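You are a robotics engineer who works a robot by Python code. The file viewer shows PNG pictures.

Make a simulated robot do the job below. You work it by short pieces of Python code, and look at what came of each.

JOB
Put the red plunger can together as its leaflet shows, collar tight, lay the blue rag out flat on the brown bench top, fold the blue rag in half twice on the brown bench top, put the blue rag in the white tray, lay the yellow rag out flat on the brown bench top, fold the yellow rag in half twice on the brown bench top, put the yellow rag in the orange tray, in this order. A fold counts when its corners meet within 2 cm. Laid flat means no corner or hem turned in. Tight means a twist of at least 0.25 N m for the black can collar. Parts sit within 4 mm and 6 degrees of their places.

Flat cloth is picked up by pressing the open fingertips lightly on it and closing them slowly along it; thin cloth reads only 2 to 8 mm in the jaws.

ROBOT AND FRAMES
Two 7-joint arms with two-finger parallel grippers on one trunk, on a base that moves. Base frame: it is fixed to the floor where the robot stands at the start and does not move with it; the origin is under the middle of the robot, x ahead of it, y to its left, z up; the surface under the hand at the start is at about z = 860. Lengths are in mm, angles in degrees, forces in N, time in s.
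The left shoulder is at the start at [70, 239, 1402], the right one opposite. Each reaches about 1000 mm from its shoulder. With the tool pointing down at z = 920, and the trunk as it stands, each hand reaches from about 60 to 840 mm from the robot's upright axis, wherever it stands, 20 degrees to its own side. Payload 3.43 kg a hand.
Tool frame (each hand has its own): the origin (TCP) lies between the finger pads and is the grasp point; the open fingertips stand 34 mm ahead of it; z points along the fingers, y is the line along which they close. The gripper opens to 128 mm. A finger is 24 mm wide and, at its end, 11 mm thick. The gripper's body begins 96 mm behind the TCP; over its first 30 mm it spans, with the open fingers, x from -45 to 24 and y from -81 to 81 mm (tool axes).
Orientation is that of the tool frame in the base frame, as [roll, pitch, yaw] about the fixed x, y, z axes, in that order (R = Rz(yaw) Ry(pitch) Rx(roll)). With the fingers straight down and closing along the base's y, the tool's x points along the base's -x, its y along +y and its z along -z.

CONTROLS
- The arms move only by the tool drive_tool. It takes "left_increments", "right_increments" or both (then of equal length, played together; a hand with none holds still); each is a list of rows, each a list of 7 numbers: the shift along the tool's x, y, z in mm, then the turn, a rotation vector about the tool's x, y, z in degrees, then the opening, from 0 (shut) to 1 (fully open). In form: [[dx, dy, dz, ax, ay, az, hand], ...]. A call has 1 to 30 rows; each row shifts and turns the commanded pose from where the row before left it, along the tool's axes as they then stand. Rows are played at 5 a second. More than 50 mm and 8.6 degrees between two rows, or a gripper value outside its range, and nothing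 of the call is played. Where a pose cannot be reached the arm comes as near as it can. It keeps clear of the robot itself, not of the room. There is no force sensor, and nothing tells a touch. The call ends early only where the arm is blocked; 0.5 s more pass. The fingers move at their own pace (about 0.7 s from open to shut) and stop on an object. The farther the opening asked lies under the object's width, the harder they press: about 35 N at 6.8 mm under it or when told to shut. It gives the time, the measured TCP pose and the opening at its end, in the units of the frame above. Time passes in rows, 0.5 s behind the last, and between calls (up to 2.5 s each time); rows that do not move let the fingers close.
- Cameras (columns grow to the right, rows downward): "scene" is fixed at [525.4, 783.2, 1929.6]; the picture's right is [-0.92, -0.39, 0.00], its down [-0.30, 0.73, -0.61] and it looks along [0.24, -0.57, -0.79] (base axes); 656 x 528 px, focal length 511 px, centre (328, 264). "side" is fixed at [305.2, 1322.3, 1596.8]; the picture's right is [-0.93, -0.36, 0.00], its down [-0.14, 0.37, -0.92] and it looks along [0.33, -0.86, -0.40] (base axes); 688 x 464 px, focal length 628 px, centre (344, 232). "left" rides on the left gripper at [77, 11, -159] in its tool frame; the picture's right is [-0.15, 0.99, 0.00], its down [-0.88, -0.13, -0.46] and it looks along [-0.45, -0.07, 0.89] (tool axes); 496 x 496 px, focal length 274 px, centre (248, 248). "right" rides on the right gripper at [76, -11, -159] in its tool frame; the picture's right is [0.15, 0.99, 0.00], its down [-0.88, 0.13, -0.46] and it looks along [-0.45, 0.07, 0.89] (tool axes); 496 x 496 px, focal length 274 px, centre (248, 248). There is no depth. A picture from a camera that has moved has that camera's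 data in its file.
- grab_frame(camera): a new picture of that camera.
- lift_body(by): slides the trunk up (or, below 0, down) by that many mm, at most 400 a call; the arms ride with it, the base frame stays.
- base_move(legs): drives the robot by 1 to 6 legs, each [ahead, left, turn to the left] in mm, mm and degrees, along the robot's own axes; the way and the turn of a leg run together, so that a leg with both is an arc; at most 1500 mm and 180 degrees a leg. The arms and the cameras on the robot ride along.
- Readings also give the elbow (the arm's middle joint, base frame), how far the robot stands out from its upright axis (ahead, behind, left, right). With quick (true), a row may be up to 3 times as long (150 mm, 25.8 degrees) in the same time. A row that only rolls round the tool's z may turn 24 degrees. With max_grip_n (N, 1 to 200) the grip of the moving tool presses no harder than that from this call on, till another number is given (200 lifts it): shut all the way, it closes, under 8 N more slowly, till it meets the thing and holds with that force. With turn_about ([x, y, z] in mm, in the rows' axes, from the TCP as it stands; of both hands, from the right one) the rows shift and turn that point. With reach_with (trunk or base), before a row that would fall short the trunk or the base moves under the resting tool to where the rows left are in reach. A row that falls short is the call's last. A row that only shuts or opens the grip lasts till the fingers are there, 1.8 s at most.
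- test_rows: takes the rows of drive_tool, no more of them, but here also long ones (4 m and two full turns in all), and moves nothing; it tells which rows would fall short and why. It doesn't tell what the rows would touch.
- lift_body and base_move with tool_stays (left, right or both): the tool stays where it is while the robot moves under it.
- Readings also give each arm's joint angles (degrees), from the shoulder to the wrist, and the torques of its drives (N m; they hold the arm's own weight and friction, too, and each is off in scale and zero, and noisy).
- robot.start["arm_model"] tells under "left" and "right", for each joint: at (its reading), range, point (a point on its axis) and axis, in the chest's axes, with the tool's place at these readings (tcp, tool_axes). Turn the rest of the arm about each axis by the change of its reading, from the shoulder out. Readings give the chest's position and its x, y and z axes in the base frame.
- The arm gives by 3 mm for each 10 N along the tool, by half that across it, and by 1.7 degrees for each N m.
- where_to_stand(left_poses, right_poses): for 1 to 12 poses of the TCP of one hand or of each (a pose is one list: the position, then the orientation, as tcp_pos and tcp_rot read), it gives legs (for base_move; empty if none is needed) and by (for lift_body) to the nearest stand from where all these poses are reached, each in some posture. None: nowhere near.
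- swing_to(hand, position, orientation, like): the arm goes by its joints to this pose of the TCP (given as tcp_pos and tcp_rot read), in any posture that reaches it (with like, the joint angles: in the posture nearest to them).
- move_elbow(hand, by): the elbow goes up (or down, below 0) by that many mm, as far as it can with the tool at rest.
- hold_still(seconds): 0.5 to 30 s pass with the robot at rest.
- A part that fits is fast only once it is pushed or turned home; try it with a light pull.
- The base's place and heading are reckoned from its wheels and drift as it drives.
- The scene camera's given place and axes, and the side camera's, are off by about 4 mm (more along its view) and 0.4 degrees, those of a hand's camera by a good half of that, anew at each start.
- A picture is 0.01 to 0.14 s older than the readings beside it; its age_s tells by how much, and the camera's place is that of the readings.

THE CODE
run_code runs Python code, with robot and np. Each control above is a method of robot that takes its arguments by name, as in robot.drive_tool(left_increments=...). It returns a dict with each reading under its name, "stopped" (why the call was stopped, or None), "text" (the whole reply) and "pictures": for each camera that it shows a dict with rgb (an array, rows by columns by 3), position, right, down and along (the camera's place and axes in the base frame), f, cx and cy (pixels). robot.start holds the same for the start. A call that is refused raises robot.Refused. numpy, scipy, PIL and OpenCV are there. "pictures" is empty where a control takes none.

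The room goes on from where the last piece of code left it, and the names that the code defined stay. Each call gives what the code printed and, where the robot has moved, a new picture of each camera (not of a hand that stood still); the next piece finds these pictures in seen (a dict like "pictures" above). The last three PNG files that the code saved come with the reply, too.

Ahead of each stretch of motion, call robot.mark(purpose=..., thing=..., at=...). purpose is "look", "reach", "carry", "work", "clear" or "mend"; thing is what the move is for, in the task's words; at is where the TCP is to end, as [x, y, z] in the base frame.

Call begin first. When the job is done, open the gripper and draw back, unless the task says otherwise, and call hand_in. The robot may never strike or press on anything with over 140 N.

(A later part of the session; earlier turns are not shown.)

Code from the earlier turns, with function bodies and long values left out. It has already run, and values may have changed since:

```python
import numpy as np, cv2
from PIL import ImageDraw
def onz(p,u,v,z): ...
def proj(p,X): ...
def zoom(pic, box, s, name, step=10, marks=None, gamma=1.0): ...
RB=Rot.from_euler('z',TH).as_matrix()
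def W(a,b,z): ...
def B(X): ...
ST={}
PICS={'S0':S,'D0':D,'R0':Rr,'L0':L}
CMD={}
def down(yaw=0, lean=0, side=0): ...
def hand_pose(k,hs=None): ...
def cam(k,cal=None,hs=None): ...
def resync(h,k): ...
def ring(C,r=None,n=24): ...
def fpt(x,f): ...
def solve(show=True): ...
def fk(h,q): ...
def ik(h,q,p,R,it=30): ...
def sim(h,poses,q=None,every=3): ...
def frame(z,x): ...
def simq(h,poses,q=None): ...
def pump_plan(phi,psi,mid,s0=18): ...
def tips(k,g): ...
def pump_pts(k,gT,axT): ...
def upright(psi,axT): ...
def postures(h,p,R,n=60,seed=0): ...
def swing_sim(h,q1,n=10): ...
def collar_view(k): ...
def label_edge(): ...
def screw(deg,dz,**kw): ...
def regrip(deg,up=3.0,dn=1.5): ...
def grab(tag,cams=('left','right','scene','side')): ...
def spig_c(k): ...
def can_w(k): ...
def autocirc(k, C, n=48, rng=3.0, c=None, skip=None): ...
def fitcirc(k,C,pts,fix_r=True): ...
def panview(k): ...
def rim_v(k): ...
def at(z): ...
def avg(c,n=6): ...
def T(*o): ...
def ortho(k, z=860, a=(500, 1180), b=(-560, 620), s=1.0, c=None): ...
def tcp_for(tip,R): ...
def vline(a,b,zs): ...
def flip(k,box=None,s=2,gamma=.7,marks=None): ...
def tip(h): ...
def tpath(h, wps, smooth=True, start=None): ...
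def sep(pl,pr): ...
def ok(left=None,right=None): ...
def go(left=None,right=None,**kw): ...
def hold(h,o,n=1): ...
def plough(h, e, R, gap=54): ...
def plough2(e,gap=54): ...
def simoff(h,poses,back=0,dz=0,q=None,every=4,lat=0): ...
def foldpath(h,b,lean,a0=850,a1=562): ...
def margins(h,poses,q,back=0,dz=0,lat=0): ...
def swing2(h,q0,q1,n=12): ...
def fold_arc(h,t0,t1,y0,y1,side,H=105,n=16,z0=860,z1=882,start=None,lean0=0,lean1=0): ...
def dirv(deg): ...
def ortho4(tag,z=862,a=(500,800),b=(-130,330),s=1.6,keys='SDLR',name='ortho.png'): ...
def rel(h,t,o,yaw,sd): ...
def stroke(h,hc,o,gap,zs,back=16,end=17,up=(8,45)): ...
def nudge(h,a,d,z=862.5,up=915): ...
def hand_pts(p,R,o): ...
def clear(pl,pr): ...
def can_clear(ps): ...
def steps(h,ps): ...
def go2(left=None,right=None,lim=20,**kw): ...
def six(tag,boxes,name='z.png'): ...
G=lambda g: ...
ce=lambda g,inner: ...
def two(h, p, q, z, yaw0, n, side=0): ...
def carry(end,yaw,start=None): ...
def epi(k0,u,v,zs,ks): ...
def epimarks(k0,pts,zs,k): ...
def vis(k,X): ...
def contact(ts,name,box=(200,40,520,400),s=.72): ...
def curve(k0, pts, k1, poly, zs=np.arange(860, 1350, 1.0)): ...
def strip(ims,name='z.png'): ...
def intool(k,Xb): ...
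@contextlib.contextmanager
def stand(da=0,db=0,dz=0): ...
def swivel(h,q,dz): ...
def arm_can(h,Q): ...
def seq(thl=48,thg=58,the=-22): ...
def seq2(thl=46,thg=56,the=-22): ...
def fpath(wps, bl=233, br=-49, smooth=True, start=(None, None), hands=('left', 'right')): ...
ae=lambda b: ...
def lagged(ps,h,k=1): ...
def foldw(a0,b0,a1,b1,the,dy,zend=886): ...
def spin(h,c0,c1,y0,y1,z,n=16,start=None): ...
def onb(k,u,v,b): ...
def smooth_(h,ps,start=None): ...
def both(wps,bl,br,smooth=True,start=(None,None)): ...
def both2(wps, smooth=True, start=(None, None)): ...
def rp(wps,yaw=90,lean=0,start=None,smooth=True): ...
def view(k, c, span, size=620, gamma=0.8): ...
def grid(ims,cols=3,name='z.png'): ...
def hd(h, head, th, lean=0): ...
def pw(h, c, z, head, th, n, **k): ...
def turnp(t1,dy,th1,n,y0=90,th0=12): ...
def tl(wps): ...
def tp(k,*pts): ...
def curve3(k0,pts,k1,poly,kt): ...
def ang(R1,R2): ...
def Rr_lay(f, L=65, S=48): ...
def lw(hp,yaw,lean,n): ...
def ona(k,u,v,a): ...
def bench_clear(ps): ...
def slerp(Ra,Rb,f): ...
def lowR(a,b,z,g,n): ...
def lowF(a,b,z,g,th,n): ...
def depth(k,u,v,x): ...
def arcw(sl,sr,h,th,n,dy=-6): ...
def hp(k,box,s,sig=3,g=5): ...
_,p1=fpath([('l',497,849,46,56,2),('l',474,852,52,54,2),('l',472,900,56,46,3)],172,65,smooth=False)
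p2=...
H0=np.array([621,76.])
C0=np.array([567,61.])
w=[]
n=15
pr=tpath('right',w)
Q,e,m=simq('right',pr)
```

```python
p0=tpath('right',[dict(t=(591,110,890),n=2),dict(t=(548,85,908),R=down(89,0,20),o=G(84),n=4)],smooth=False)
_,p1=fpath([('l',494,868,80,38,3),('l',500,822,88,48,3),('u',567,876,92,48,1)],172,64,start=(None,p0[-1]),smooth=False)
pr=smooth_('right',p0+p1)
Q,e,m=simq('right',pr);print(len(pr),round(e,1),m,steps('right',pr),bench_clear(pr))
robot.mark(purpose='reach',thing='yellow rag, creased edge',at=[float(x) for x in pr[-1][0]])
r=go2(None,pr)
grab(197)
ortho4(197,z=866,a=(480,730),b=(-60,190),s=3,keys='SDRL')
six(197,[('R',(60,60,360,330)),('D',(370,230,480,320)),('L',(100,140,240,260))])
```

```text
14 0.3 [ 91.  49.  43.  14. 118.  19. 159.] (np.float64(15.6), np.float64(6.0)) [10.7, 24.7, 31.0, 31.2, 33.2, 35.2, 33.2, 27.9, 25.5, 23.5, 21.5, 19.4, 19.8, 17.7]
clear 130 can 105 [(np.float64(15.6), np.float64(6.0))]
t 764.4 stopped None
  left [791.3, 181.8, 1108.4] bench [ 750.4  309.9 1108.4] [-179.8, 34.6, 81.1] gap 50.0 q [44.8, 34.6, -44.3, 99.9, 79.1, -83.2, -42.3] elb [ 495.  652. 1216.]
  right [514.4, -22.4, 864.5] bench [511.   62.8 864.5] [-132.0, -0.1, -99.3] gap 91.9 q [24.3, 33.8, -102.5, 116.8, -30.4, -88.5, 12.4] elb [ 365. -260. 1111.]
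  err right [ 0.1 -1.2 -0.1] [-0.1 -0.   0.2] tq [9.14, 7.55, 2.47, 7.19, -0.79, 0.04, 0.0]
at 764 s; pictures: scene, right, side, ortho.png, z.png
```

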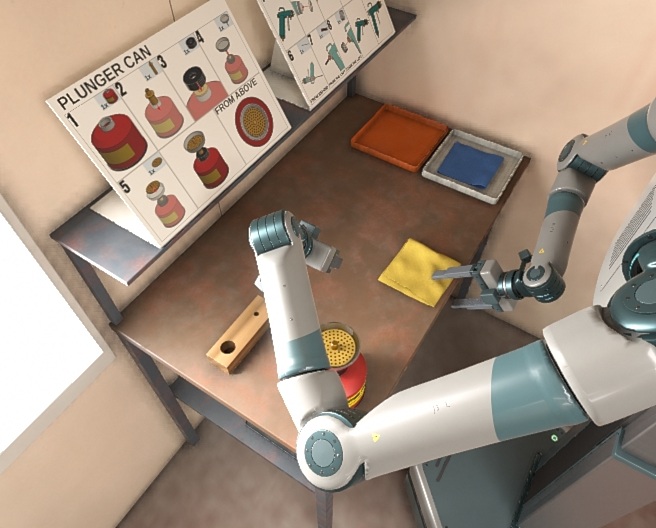

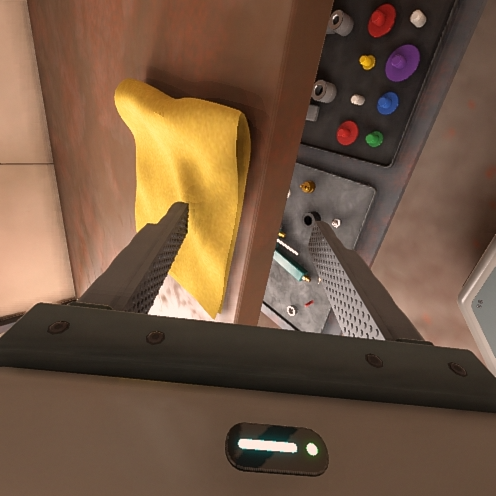

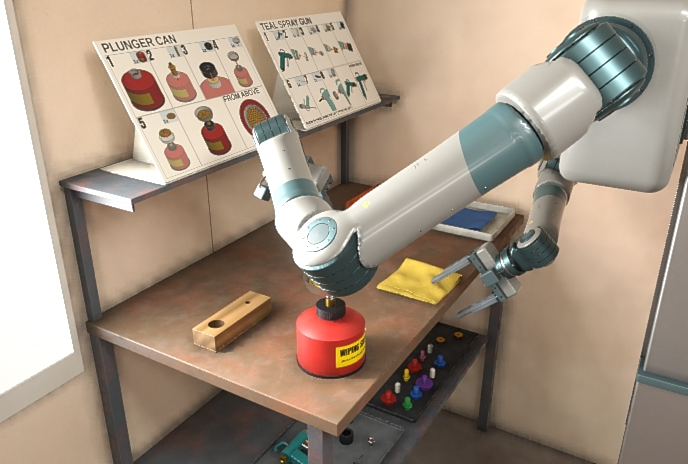

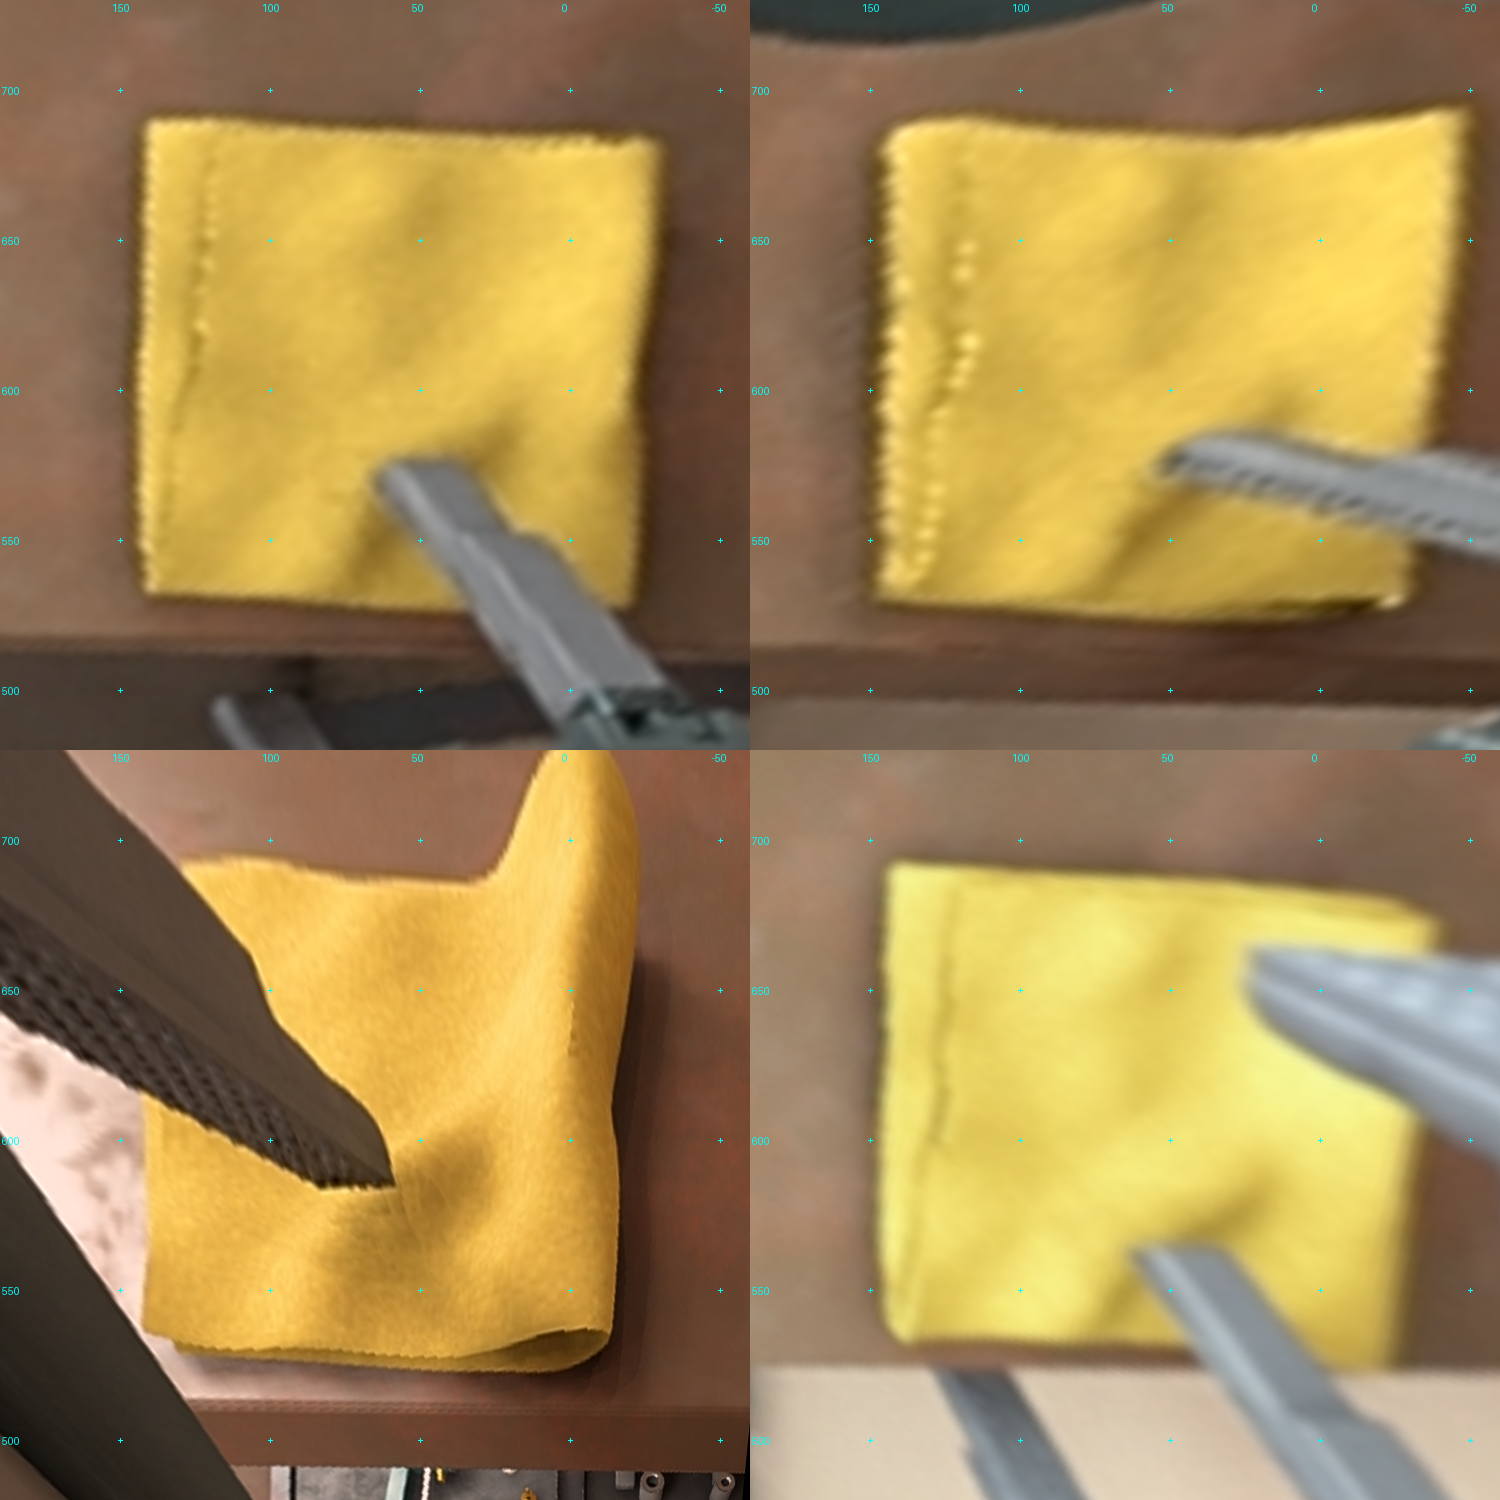

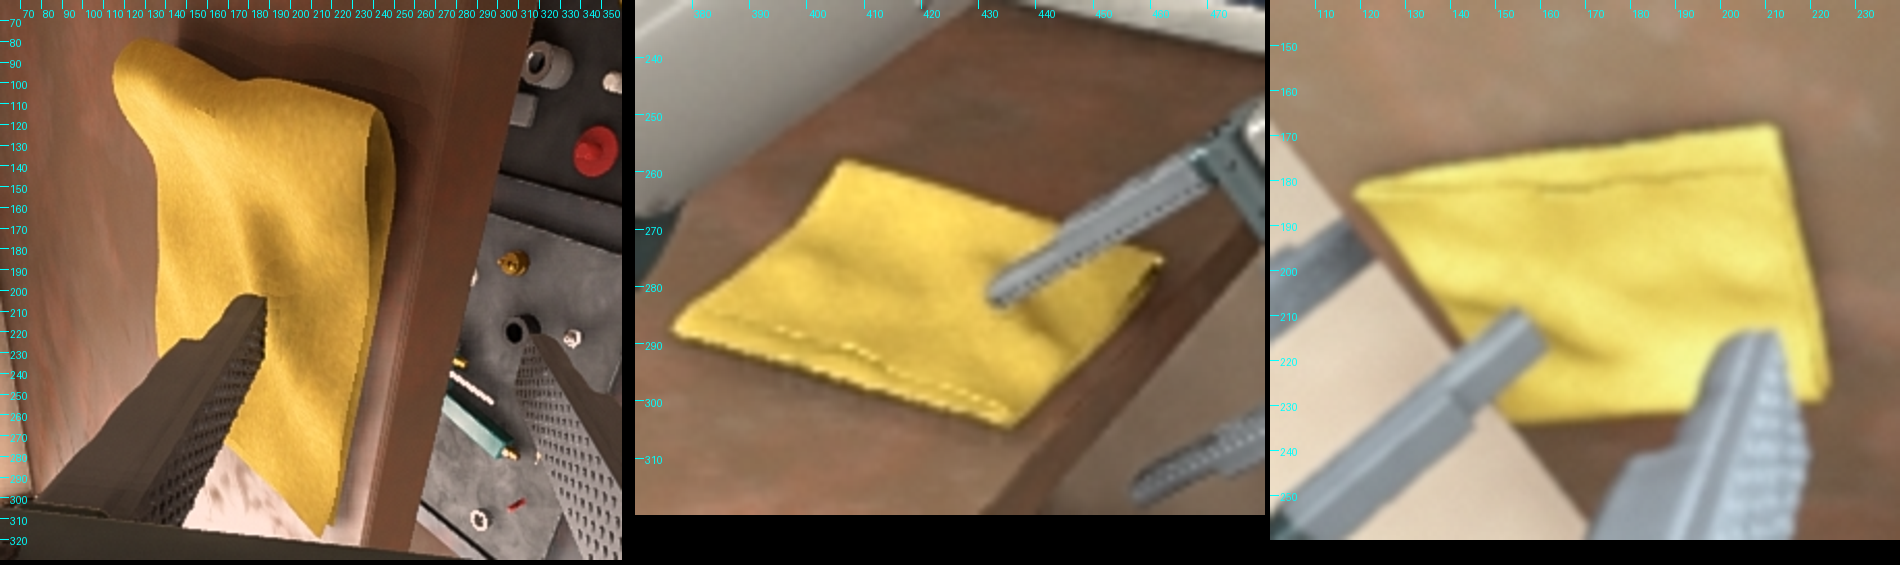

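```python
_,pr=fpath([('u',567,861.5,92,48,2),('u',524,861.5,50,48,7),('u',526,872,54,49,1),('l',511,824,60,54,3),('l',511,836,54,54,1),('l',510,850,42,54,2),('l',513,862,30,54,2),('l',514,866,28,54,1)],172,64)
pr=lagged(pr,'right')
Q,e,m=simq('right',pr);print(len(pr),round(e,1),m,steps('right',pr),bench_clear(pr))
r=go2(None,pr)
grab(198)
ortho4(198,z=866,a=(450,700),b=(-60,190),s=3,keys='SDRL')
six(198,[('R',(100,60,360,330)),('D',(380,240,490,330)),('L',(70,140,220,260))])
```

```text
21 0.1 [ 88.  56.  43.  24. 125.  21. 158.] (np.float64(7.4), np.float64(1.7)) [14.1, 6.8, 4.3, 4.3, 4.3, 4.3, 4.3, 4.3, 4.3, 7.7, 13.4, 13.6, 10.0, 7.7, 7.9, 8.4, 7.9, 6.4, 7.0, 8.6, 8.6]
clear 291 can 105 [(np.float64(7.4), np.float64(1.7))]
t 769.3 stopped None
  left [791.1, 181.8, 1108.6] bench [ 750.2  309.9 1108.6] [-179.9, 34.6, 81.1] gap 50.0 q [44.8, 34.6, -44.3, 99.9, 79.2, -83.2, -42.3] elb [ 495.  652. 1216.]
  right [497.5, -19.6, 897.4] bench [493.9  62.8 897.4] [-126.2, -0.1, -99.3] gap 27.9 q [22.3, 34.2, -104.5, 120.8, -39.1, -93.9, 11.5] elb [ 352. -265. 1111.]
  err right [-0.8 -1.2  0.1] [-0.1  0.2  0.2] tq [7.97, 6.16, 1.76, 7.63, -0.84, 0.01, -0.04]
at 769 s; pictures: scene, right, side, ortho.png, z.png
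```

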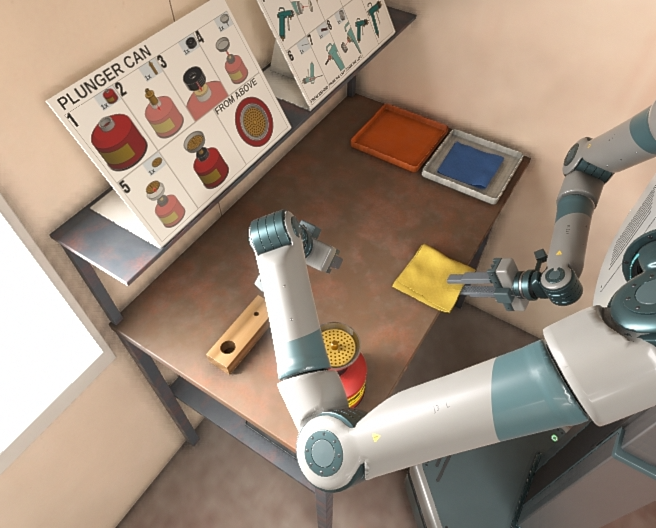

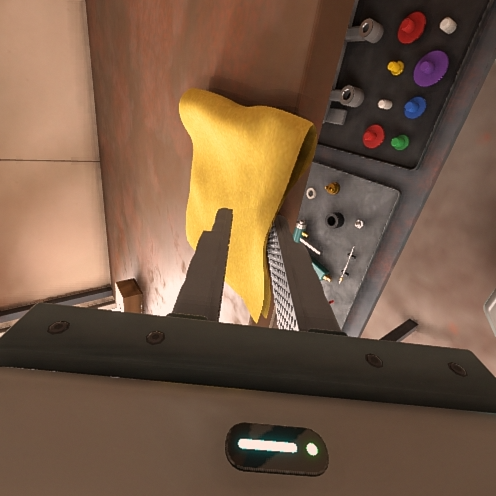

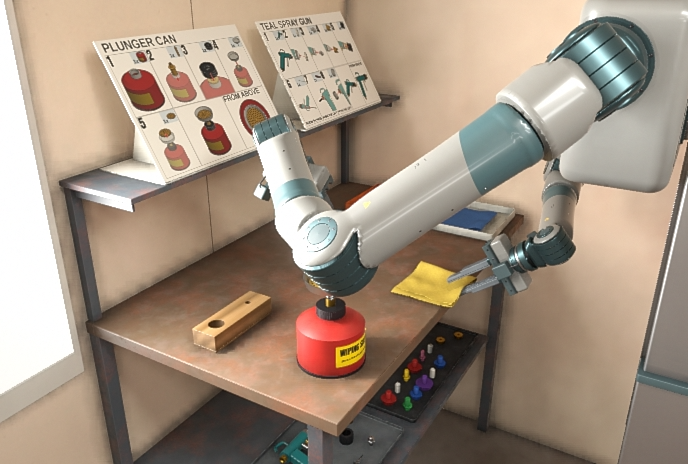

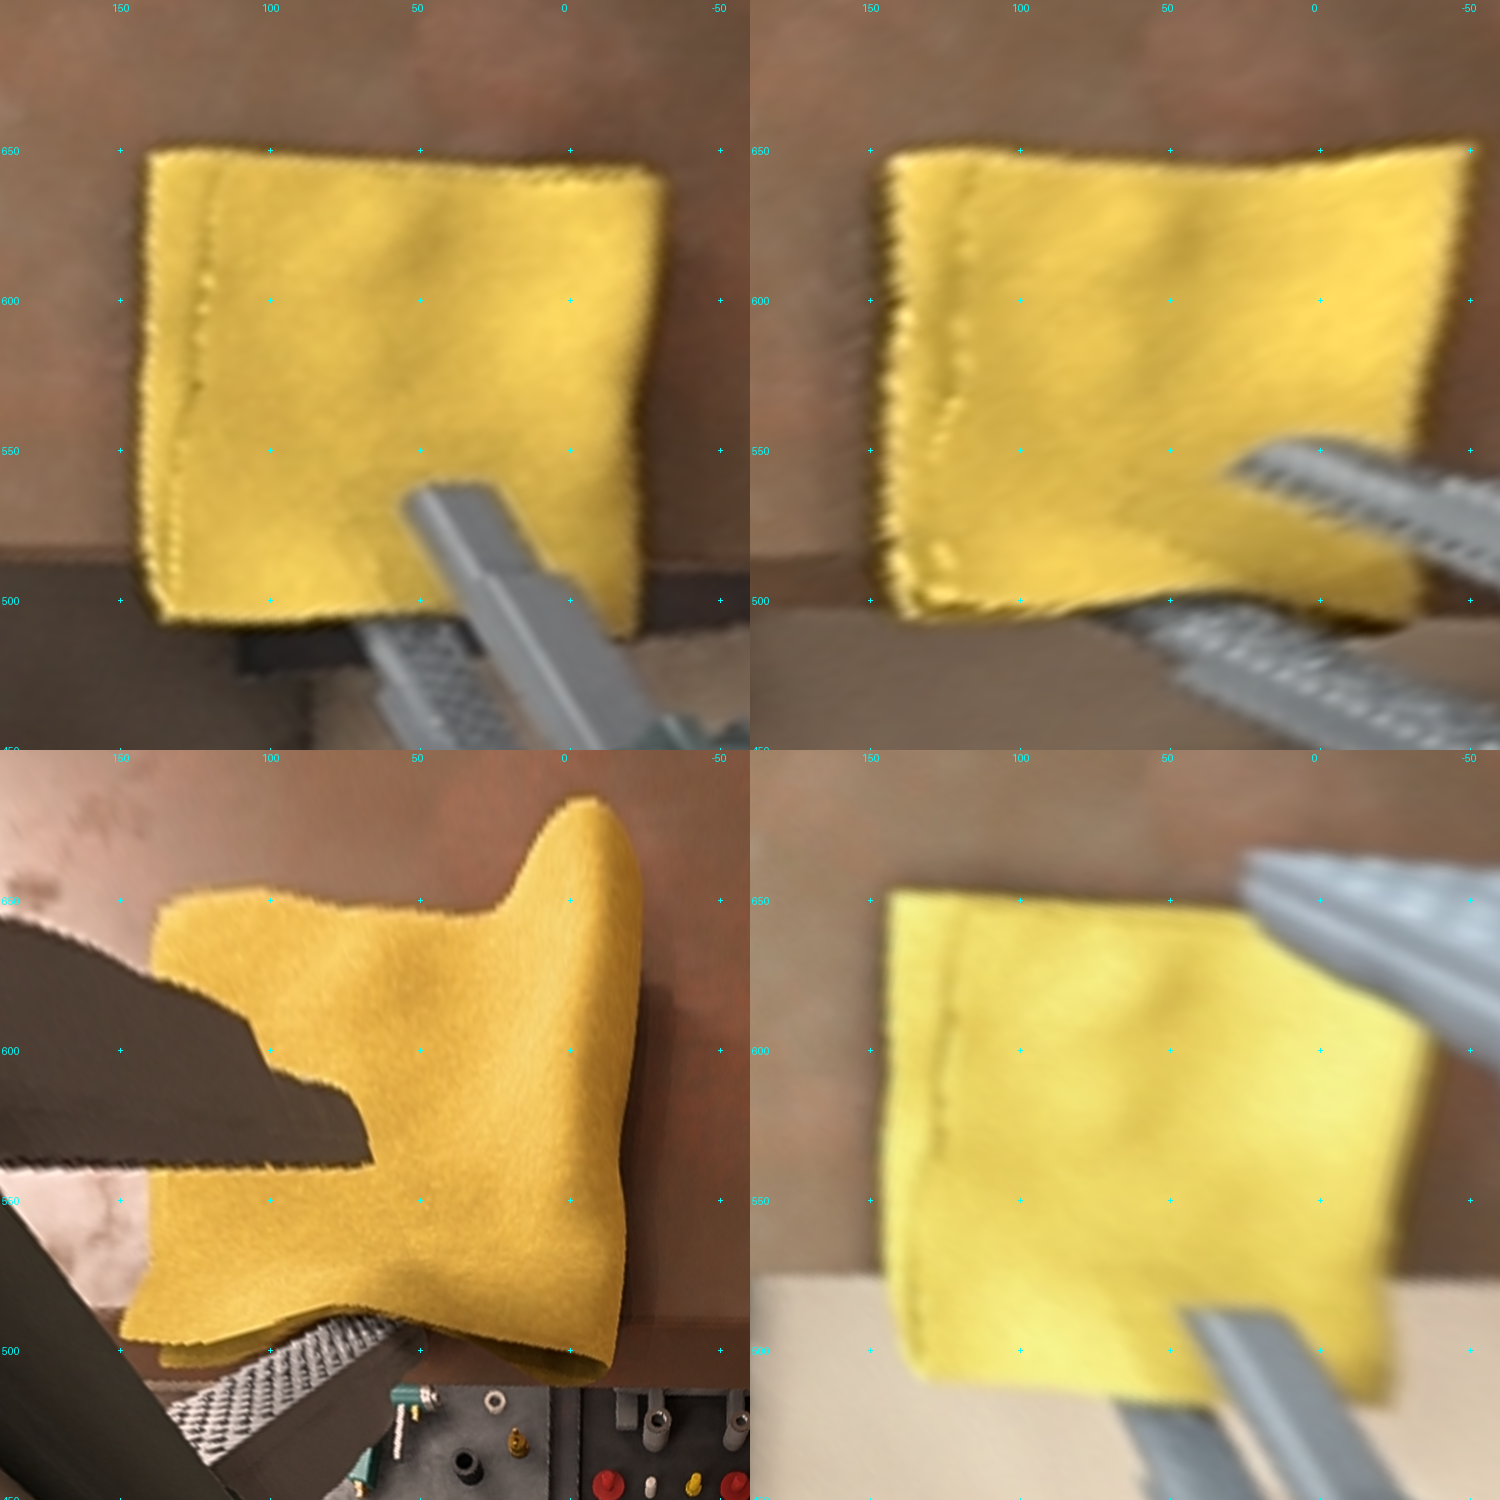

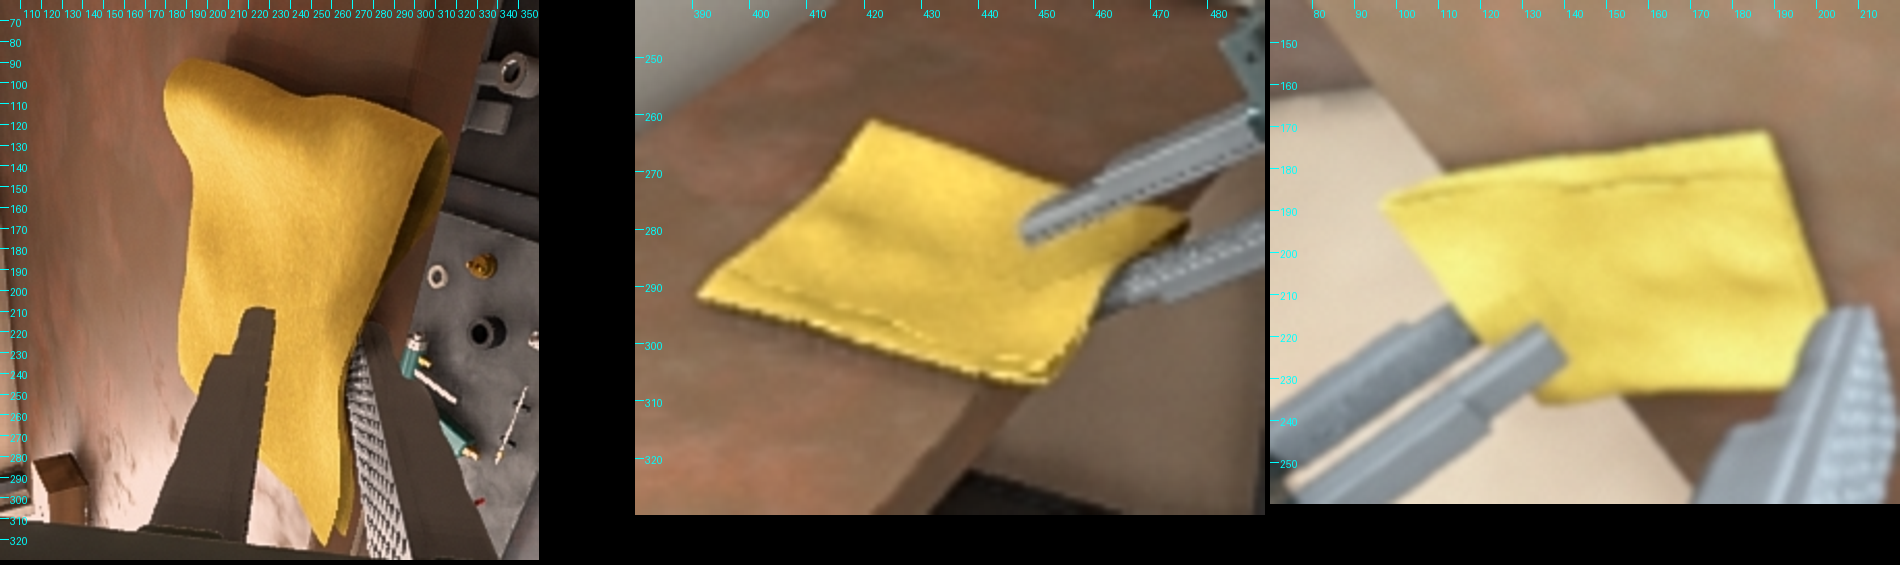

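```python
_,pr=fpath([('l',514.5,866.5,13,54,2),('l',515,867,0,54,2)],172,64)
r=go2(None,lagged(pr,'right'))
grab(199)
ortho4(199,z=866,a=(450,700),b=(-60,190),s=3,keys='SR')
six(199,[('R',(100,60,360,330)),('D',(380,240,490,330)),('L',(70,140,220,260))])
```

```text
clear 305 can 105 [(np.float64(3.4), np.float64(0.0))]
t 770.6 stopped None
  left [791.0, 182.0, 1108.6] bench [ 750.1  310.1 1108.6] [-179.9, 34.6, 81.1] gap 50.0 q [44.8, 34.6, -44.3, 99.9, 79.2, -83.2, -42.3] elb [ 495.  652. 1216.]
  right [492.4, -17.2, 889.2] bench [488.5  64.3 889.2] [-125.7, 0.1, -99.4] gap 3.4 q [21.4, 33.9, -104.7, 119.2, -40.5, -93.3, 12.6] elb [ 346. -264. 1107.]
  err right [0.6 0.3 1.6] [ 0.1 -0.3  0.1] tq [4.53, 7.98, -1.03, 5.43, 0.81, 0.51, -0.1]
at 771 s; pictures: scene, right, side, ortho.png, z.png
```

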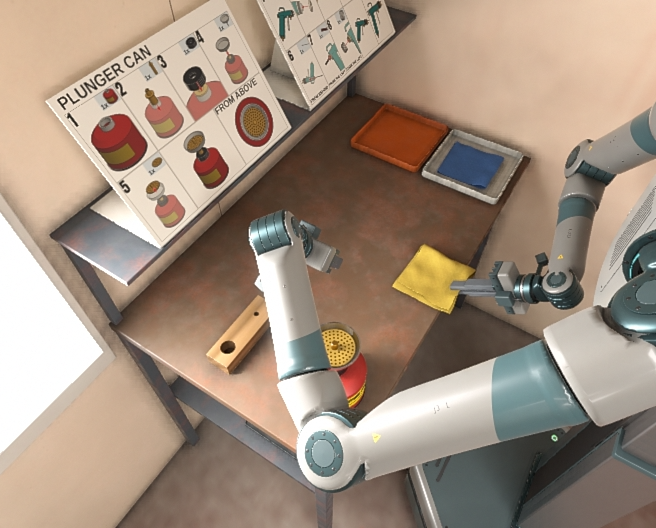

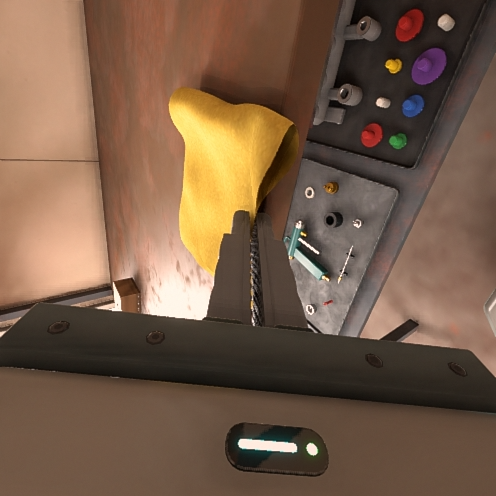

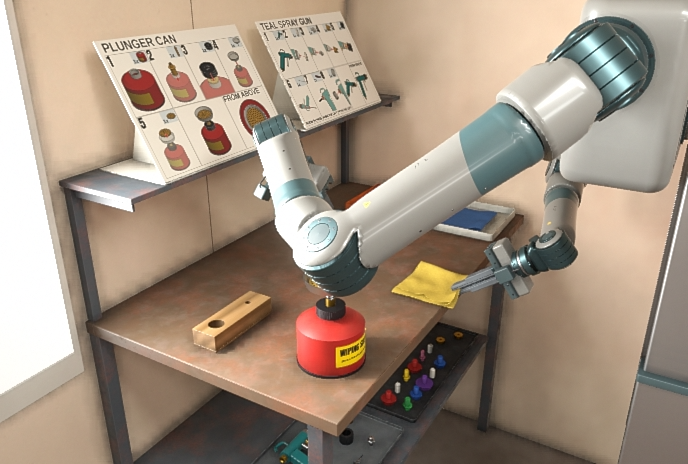

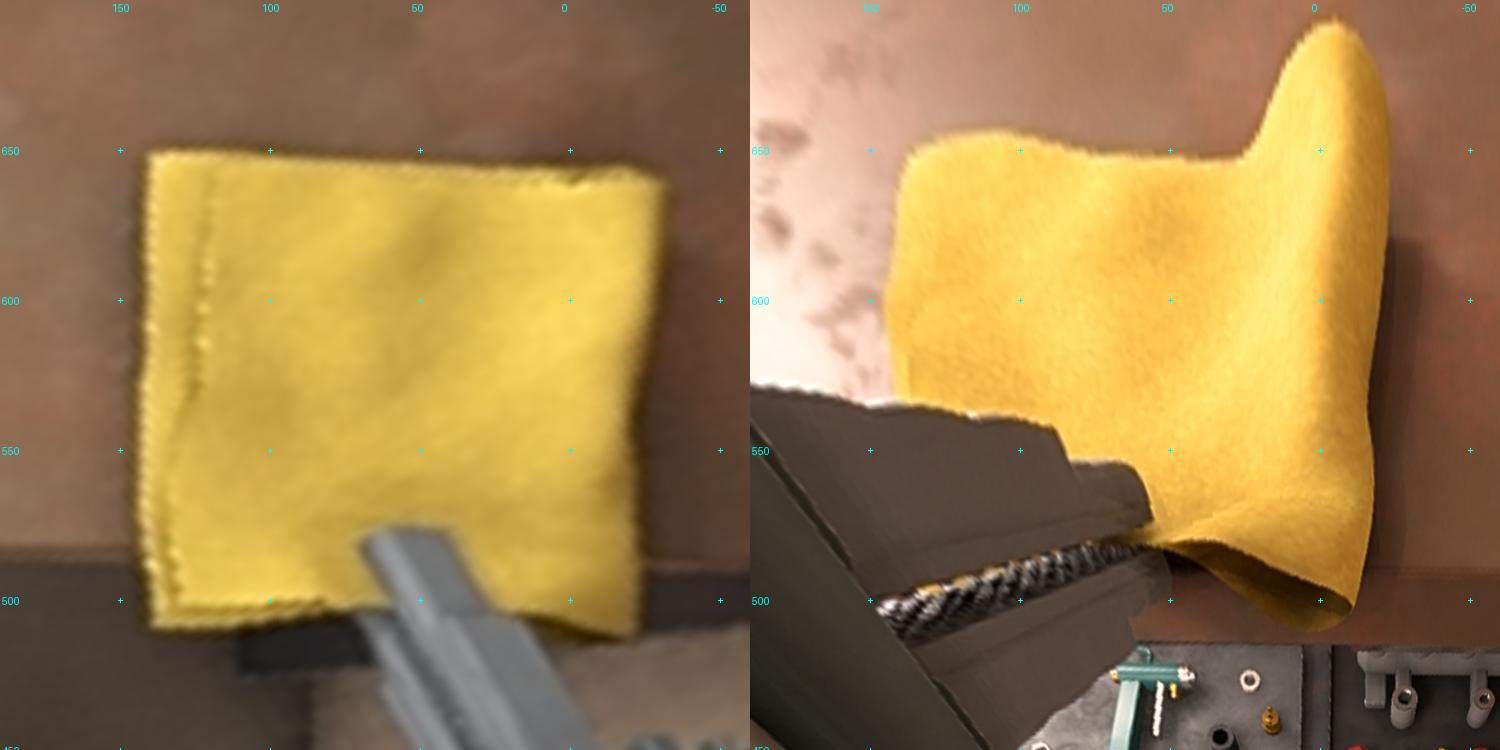

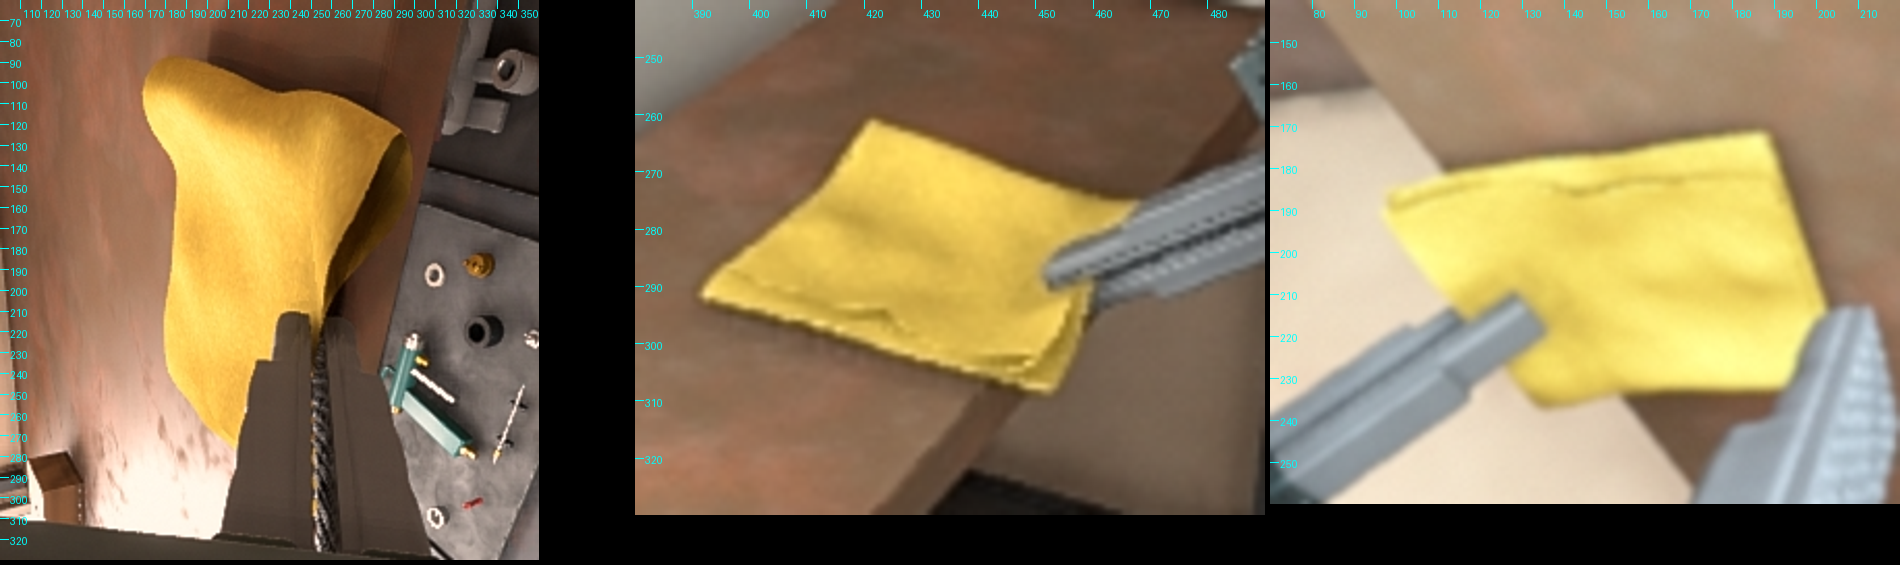

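```python
def room_clear(ps):
    sh=[];wl=[];tr=[]
    for q in ps:
        P=hand_pts(*q)@RB
        da=np.maximum(958+.016*(P[:,1]+543)-P[:,0],0);dz=np.maximum(1176-P[:,2],0)
        d1=np.hypot(da,dz).min()
        d2=np.sqrt(np.maximum(965-P[:,0],0)**2+np.maximum(P[:,1]+490,0)**2+np.maximum(1150-P[:,2],0)**2).min()
        sh.append(int(min(d1,d2)));wl.append(int(P[:,1].min()+544));tr.append(int(P[:,2].min()-882))
    return sh,wl,tr
bt=-388
CAR=[(540,62,905,44,3),(592,52,970,28,3),(640,20,1025,20,3),(720,-60,1042,28,3)]
IN=[(850,-230,1040,42,6),(965,-360,1030,56,5),(1030,bt,1020,62,3),(1052,bt,1000,63,2),(1046,bt,984,63,2)]
SW=[(1015,bt,976,62,2),(975,bt,967,60,3),(935,bt,946,57,3),(900,bt,919,53,3),(870,bt,894,49,3),(853,bt,880,46,2)]
p1=rp(CAR);p2=rp(IN,start=p1[-1]);p3=rp(SW,start=p2[-1]);p4=rp([(815,bt,897,42,3),(812,bt,915,38,2)],start=p3[-1])
print(room_clear(p2+p3)[0],min(room_clear(p2+p3)[1]))
for dz in (0,-60,-120):
  for el in (0,-100,-180):
    with stand(dz=dz):
        q=ST['right_joint angles']
        if dz: q,_=ik('right',q,CMD['right'][0],CMD['right'][1])
        Q1,e1,m1=simq('right',p1,q);q=Q1[-1]
        if el: q=swivel('right',q,el)
        Q,e,m=simq('right',p2+p3+p4,q);eb=np.array([B(fk('right',x)[2][3]) for x in Q])
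        print(dz,el,'e',round(e1,1),round(e,1),m1[3],m,'elb bmin',eb[:,1].min().round(),'zmin',eb[:,2].min().round(),'far',Q[len(p2)-3].round(),'end',Q[len(p2+p3)].round())
print(ok(None,p1+p2+p3))
```

```text
[226, 210, 195, 179, 163, 147, 131, 115, 98, 82, 66, 50, 35, 25, 26, 31, 38, 46, 51, 55, 65, 73, 80, 88, 99, 110, 122, 133, 145, 156, 166, 176, 186, 195, 201, 205] 40
0 0 e 0.2 0.3 9.0 [92. 58. 26. 19. 92. 34. 90.] elb bmin -417.0 zmin 1232.0 far [  67.   36. -121.   26.   61.   17.  -34.] end [ 28.  56. -53.  68.  53. -18. -72.]
0 -100 e 0.2 0.3 9.0 [87. 54. 96. 19. 60. 23. 14.] elb bmin -409.0 zmin 1180.0 far [  50.   32.  -31.   26.  102.  -20. -152.] end [ 24.  54. -42.  68.  54. -22. -80.]
0 -180 e 0.2 0.3 9.0 [ 76.  50. 128.  19.  82.  12.  14.] elb bmin -346.0 zmin 1095.0 far [  48.   28.   -8.   26.   79.  -25. -152.] end [  14.   40.   -8.   68.   50.  -38. -103.]
-60 0 e 0.1 0.3 2.0 [93. 66. 87. 15. 73. 23. 55.] elb bmin -434.0 zmin 1197.0 far [  53.   44.  -56.   43.   89.  -14. -113.] end [ 29.  61. -50.  77.  50. -25. -67.]
-60 -100 e 0.1 0.3 2.0 [ 77.  57. 120.  15.  98.   9.  47.] elb bmin -380.0 zmin 1093.0 far [  44.   34.  -17.   43.   65.  -28. -123.] end [ 14.  46. -11.  77.  49. -42. -93.]
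-60 -180 e 0.1 0.3 2.0 [ 78.  42. 132.  15. 113.   1.  37.] elb bmin -288.0 zmin 1029.0 far [  44.   26.    9.   43.   50.  -37. -134.] end [  14.   29.   14.   77.   40.  -57. -112.]
-120 0 e 42.2 0.3 1.0 [91. 69. 97. 13. 96. 16. 75.] elb bmin -444.0 zmin 1148.0 far [ 52.  46. -46.  53.  68. -23. -97.] end [ 27.  64. -42.  85.  52. -33. -68.]
-120 -100 e 42.2 0.3 1.0 [ 77.  54. 120.  13. 116.   1.  53.] elb bmin -341.0 zmin 1017.0 far [  43.   31.    0.   53.   48.  -41. -119.] end [  14.   38.    7.   85.   43.  -59. -100.]
-120 -180 e 42.2 0.3 1.0 [ 77.  54. 120.  13. 116.   1.  53.] elb bmin -341.0 zmin 1017.0 far [  43.   31.    0.   53.   48.  -41. -119.] end [  14.   38.    7.   85.   43.  -59. -100.]
True
at 771 s; pictures: scene, side
```

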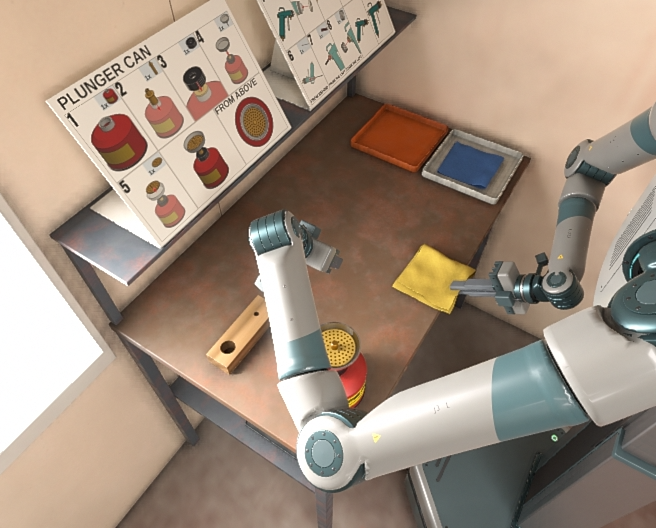

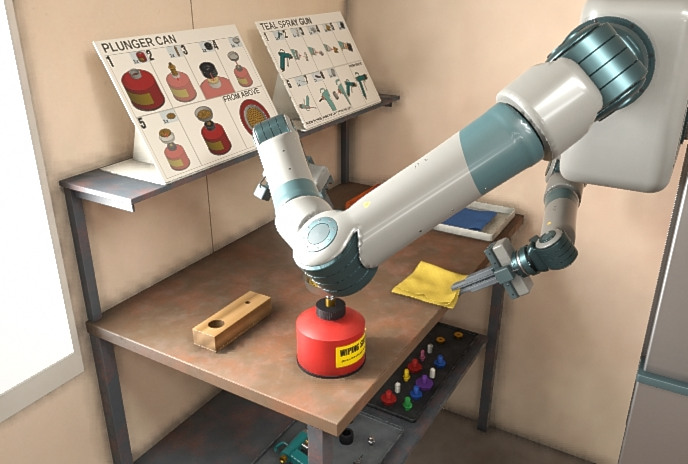

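```python
robot.mark(purpose='carry',thing='yellow rag, into the orange tray',at=[float(x) for x in W(829,bt,904)])
r=go2(None,p1)
grab(200)
t=B(tip('right'));print(t)
c=(t[0]+5,t[1],t[2]-55)
grid([view(k,c,260) for k in('S200','D200','L200','R200')],2,'z.png')
```

```text
clear 214 can 105 [(np.float64(37.1), np.float64(5.3))]
t 774.2 stopped None
  left [791.6, 181.1, 1106.5] bench [ 750.9  309.3 1106.5] [-179.9, 34.5, 81.0] gap 50.0 q [44.8, 34.7, -44.2, 100.2, 79.2, -83.3, -42.1] elb [ 496.  651. 1214.]
  right [685.3, -177.1, 1070.7] bench [ 705.1  -61.6 1070.7] [-152.2, 0.0, -99.1] gap 3.4 q [51.4, 52.1, -72.9, 126.6, 36.8, -82.4, -19.0] elb [ 447. -369. 1286.]
  err right [ 1.1 -1.6 -1.3] [-0.   0.2  0.4] tq [18.54, 9.52, 8.15, 4.02, -0.65, 0.31, -0.08]
[ 720.  -60. 1042.]
at 776 s; pictures: scene, right, side, z.png
```

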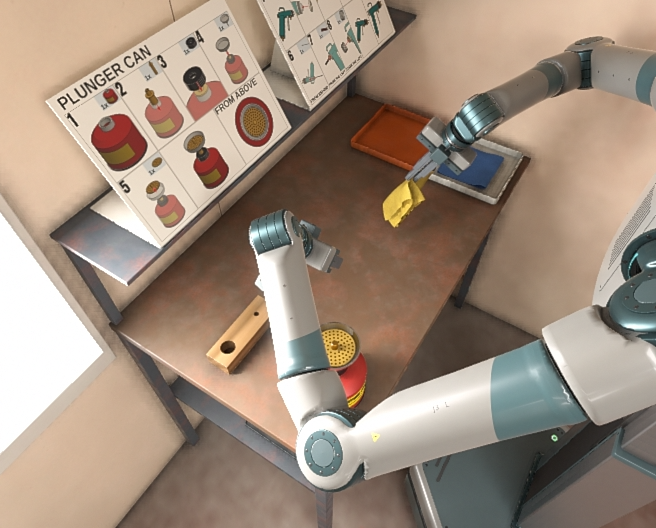

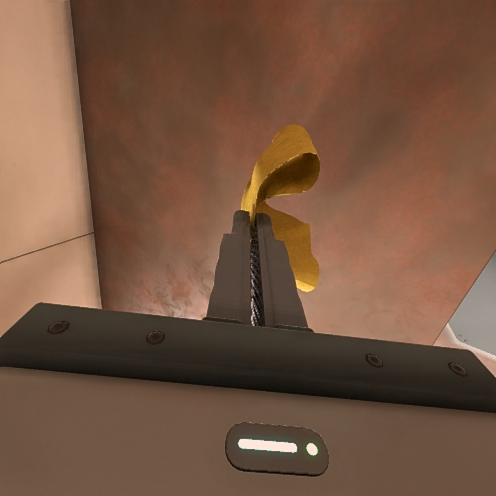

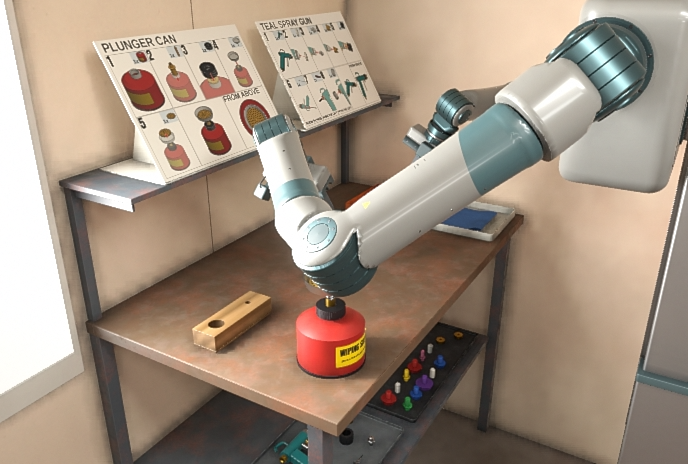

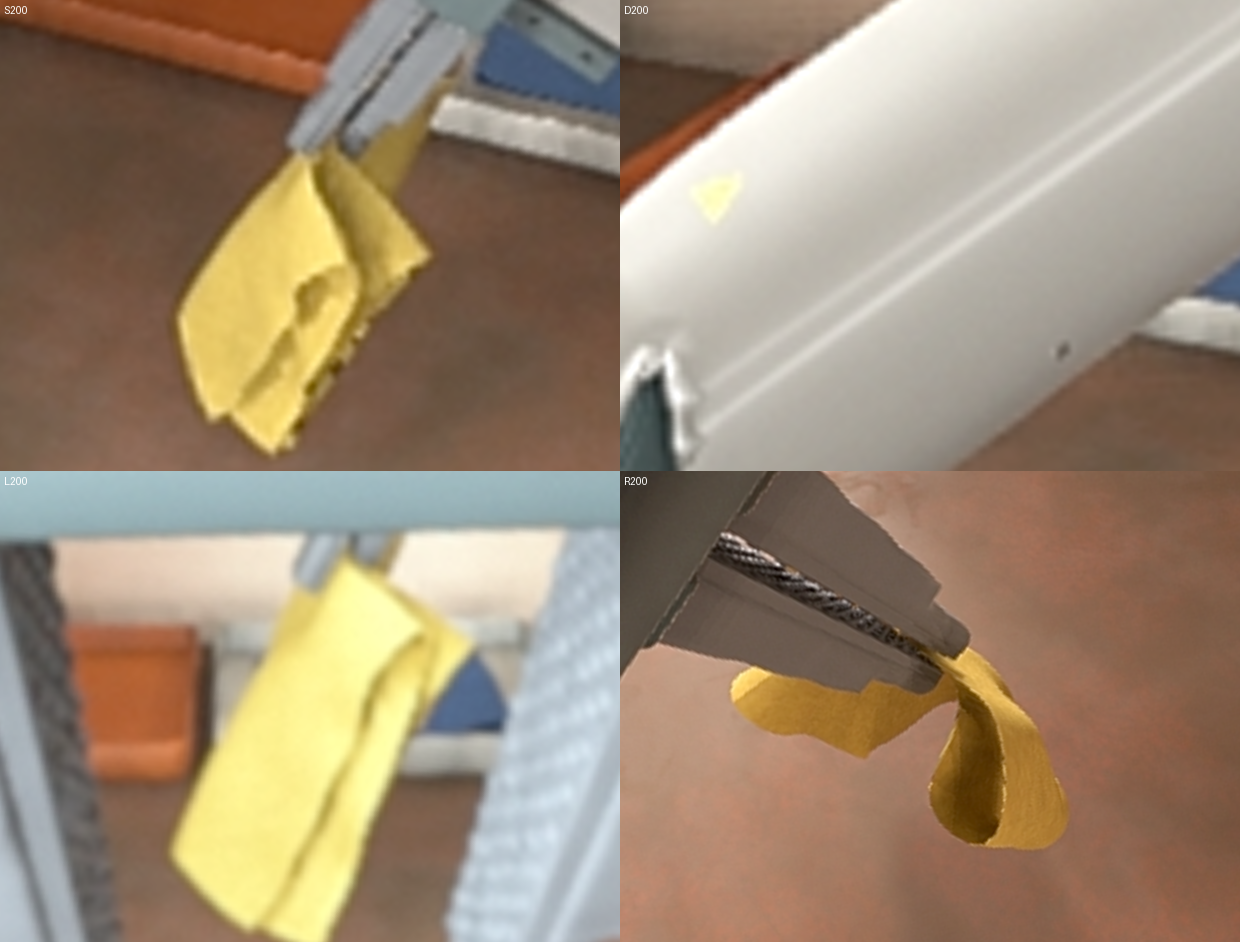

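```python
six(200,[('S',(375,165,440,235)),('L',(200,230,300,330)),('R',(225,110,335,310))])
```

```text
at 776 s; pictures: z.png
```

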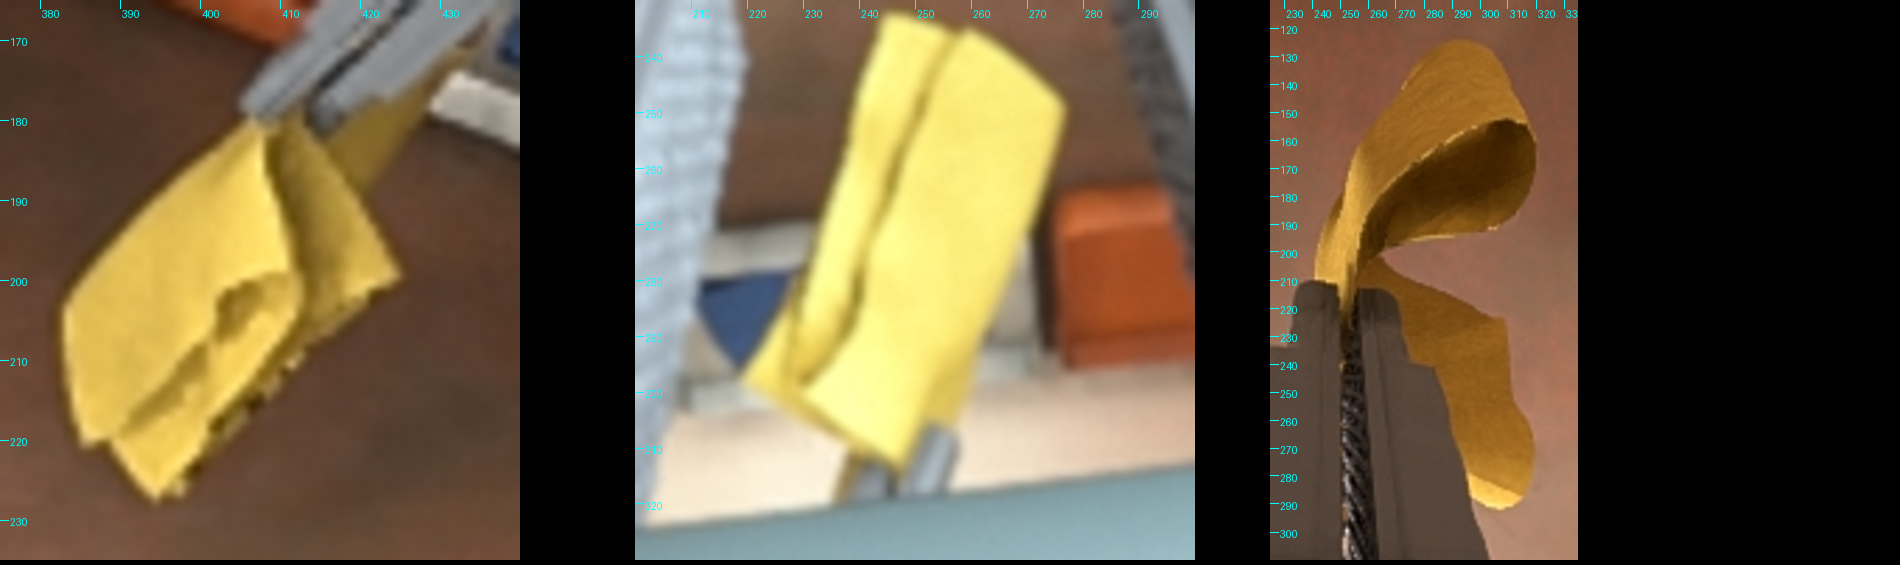

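```python
print('tip',B(tip('right')))
for n,s,l in[('ridge bottom',(383,204),(276.7,248.5)),('outer corner',(385.5,220.5),(259,235)),('inner corner',(394.5,227.5),(244.5,232.5)),('top crease',(411.5,199),(228.5,298.5)),('low crease',(425,199.5),(219,298))]:
    print(n,T(('S200',*s),('L200',*l)))
print('tube top',T(('S200',434,167),('R200',319,163)),T(('S200',434,167),('R200',310,152)))
print('R bottom',T(('R200',309,224),('S200',397,226)),T(('R200',312,290),('S200',425,199.5)))
for z in (900,920,940): print(z,[B(onz(cam('R200'),u,v,z)).round().tolist() for u,v in[(292,124),(272,142),(309,224),(265,200)]])
```

```text
tip [ 720.  -60. 1042.]
ridge bottom (array([784.9, -56. , 920.3]), [0.5, 0.5])
outer corner (array([753.1, -14.9, 907.7]), [1.5, 1.5])
inner corner (array([724.1, -13.3, 898.2]), [1.3, 1.3])
top crease (array([6.8630e+02, 4.0000e-01, 1.0381e+03]), [1.1, 1.1])
low crease (array([ 662.7,  -29.8, 1024.1]), [0.2, 0.2])
tube top (array([ 682.3, -118.3, 1052.8]), [1.9, 1.9]) (array([ 686.8, -122.9, 1049.1]), [1.2, 1.2])
R bottom (array([715.1, -24. , 895.9]), [7.3, 7.3]) (array([ 663.1,  -23.8, 1030.5]), [2.1, 2.1])
900 [[754.0, -131.0, 900.0], [774.0, -109.0, 900.0], [707.0, -27.0, 900.0], [769.0, -40.0, 900.0]]
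920 [[747.0, -132.0, 920.0], [766.0, -111.0, 920.0], [703.0, -34.0, 920.0], [761.0, -46.0, 920.0]]
940 [[740.0, -132.0, 940.0], [757.0, -113.0, 940.0], [699.0, -41.0, 940.0], [753.0, -52.0, 940.0]]
at 776 s; pictures: none, as the robot has not moved
```

```python
def overlay(k,hk,box,s):
    p,R=hand_pose(hk);im=zoom(PICS[k],box,s,None);d=ImageDraw.Draw(im)
    for x,col in((-45,(255,0,0)),(24,(0,255,0))):
        for z in(-96,-126,-146,-170):
            P=np.array([(x,y,z) for y in(-81,81)])@R.T+p;uv=(proj(cam(k),P)-np.array(box[:2]))*s
            d.line([tuple(uv[0]),tuple(uv[1])],fill=col)
    for z in(-170,-200,-230,-260,-290):
        P=np.array([(57*np.cos(t),57*np.sin(t),z) for t in np.linspace(0,6.29,30)])@R.T+p;uv=(proj(cam(k),P)-np.array(box[:2]))*s
        d.line([tuple(u) for u in uv],fill=(0,128,255))
    return im
strip([overlay('D197','R197',(420,200,580,330),5.5),overlay('S197','R197',(420,220,590,330),5.5)],'z.png')
```

```text
at 776 s; pictures: z.png
```

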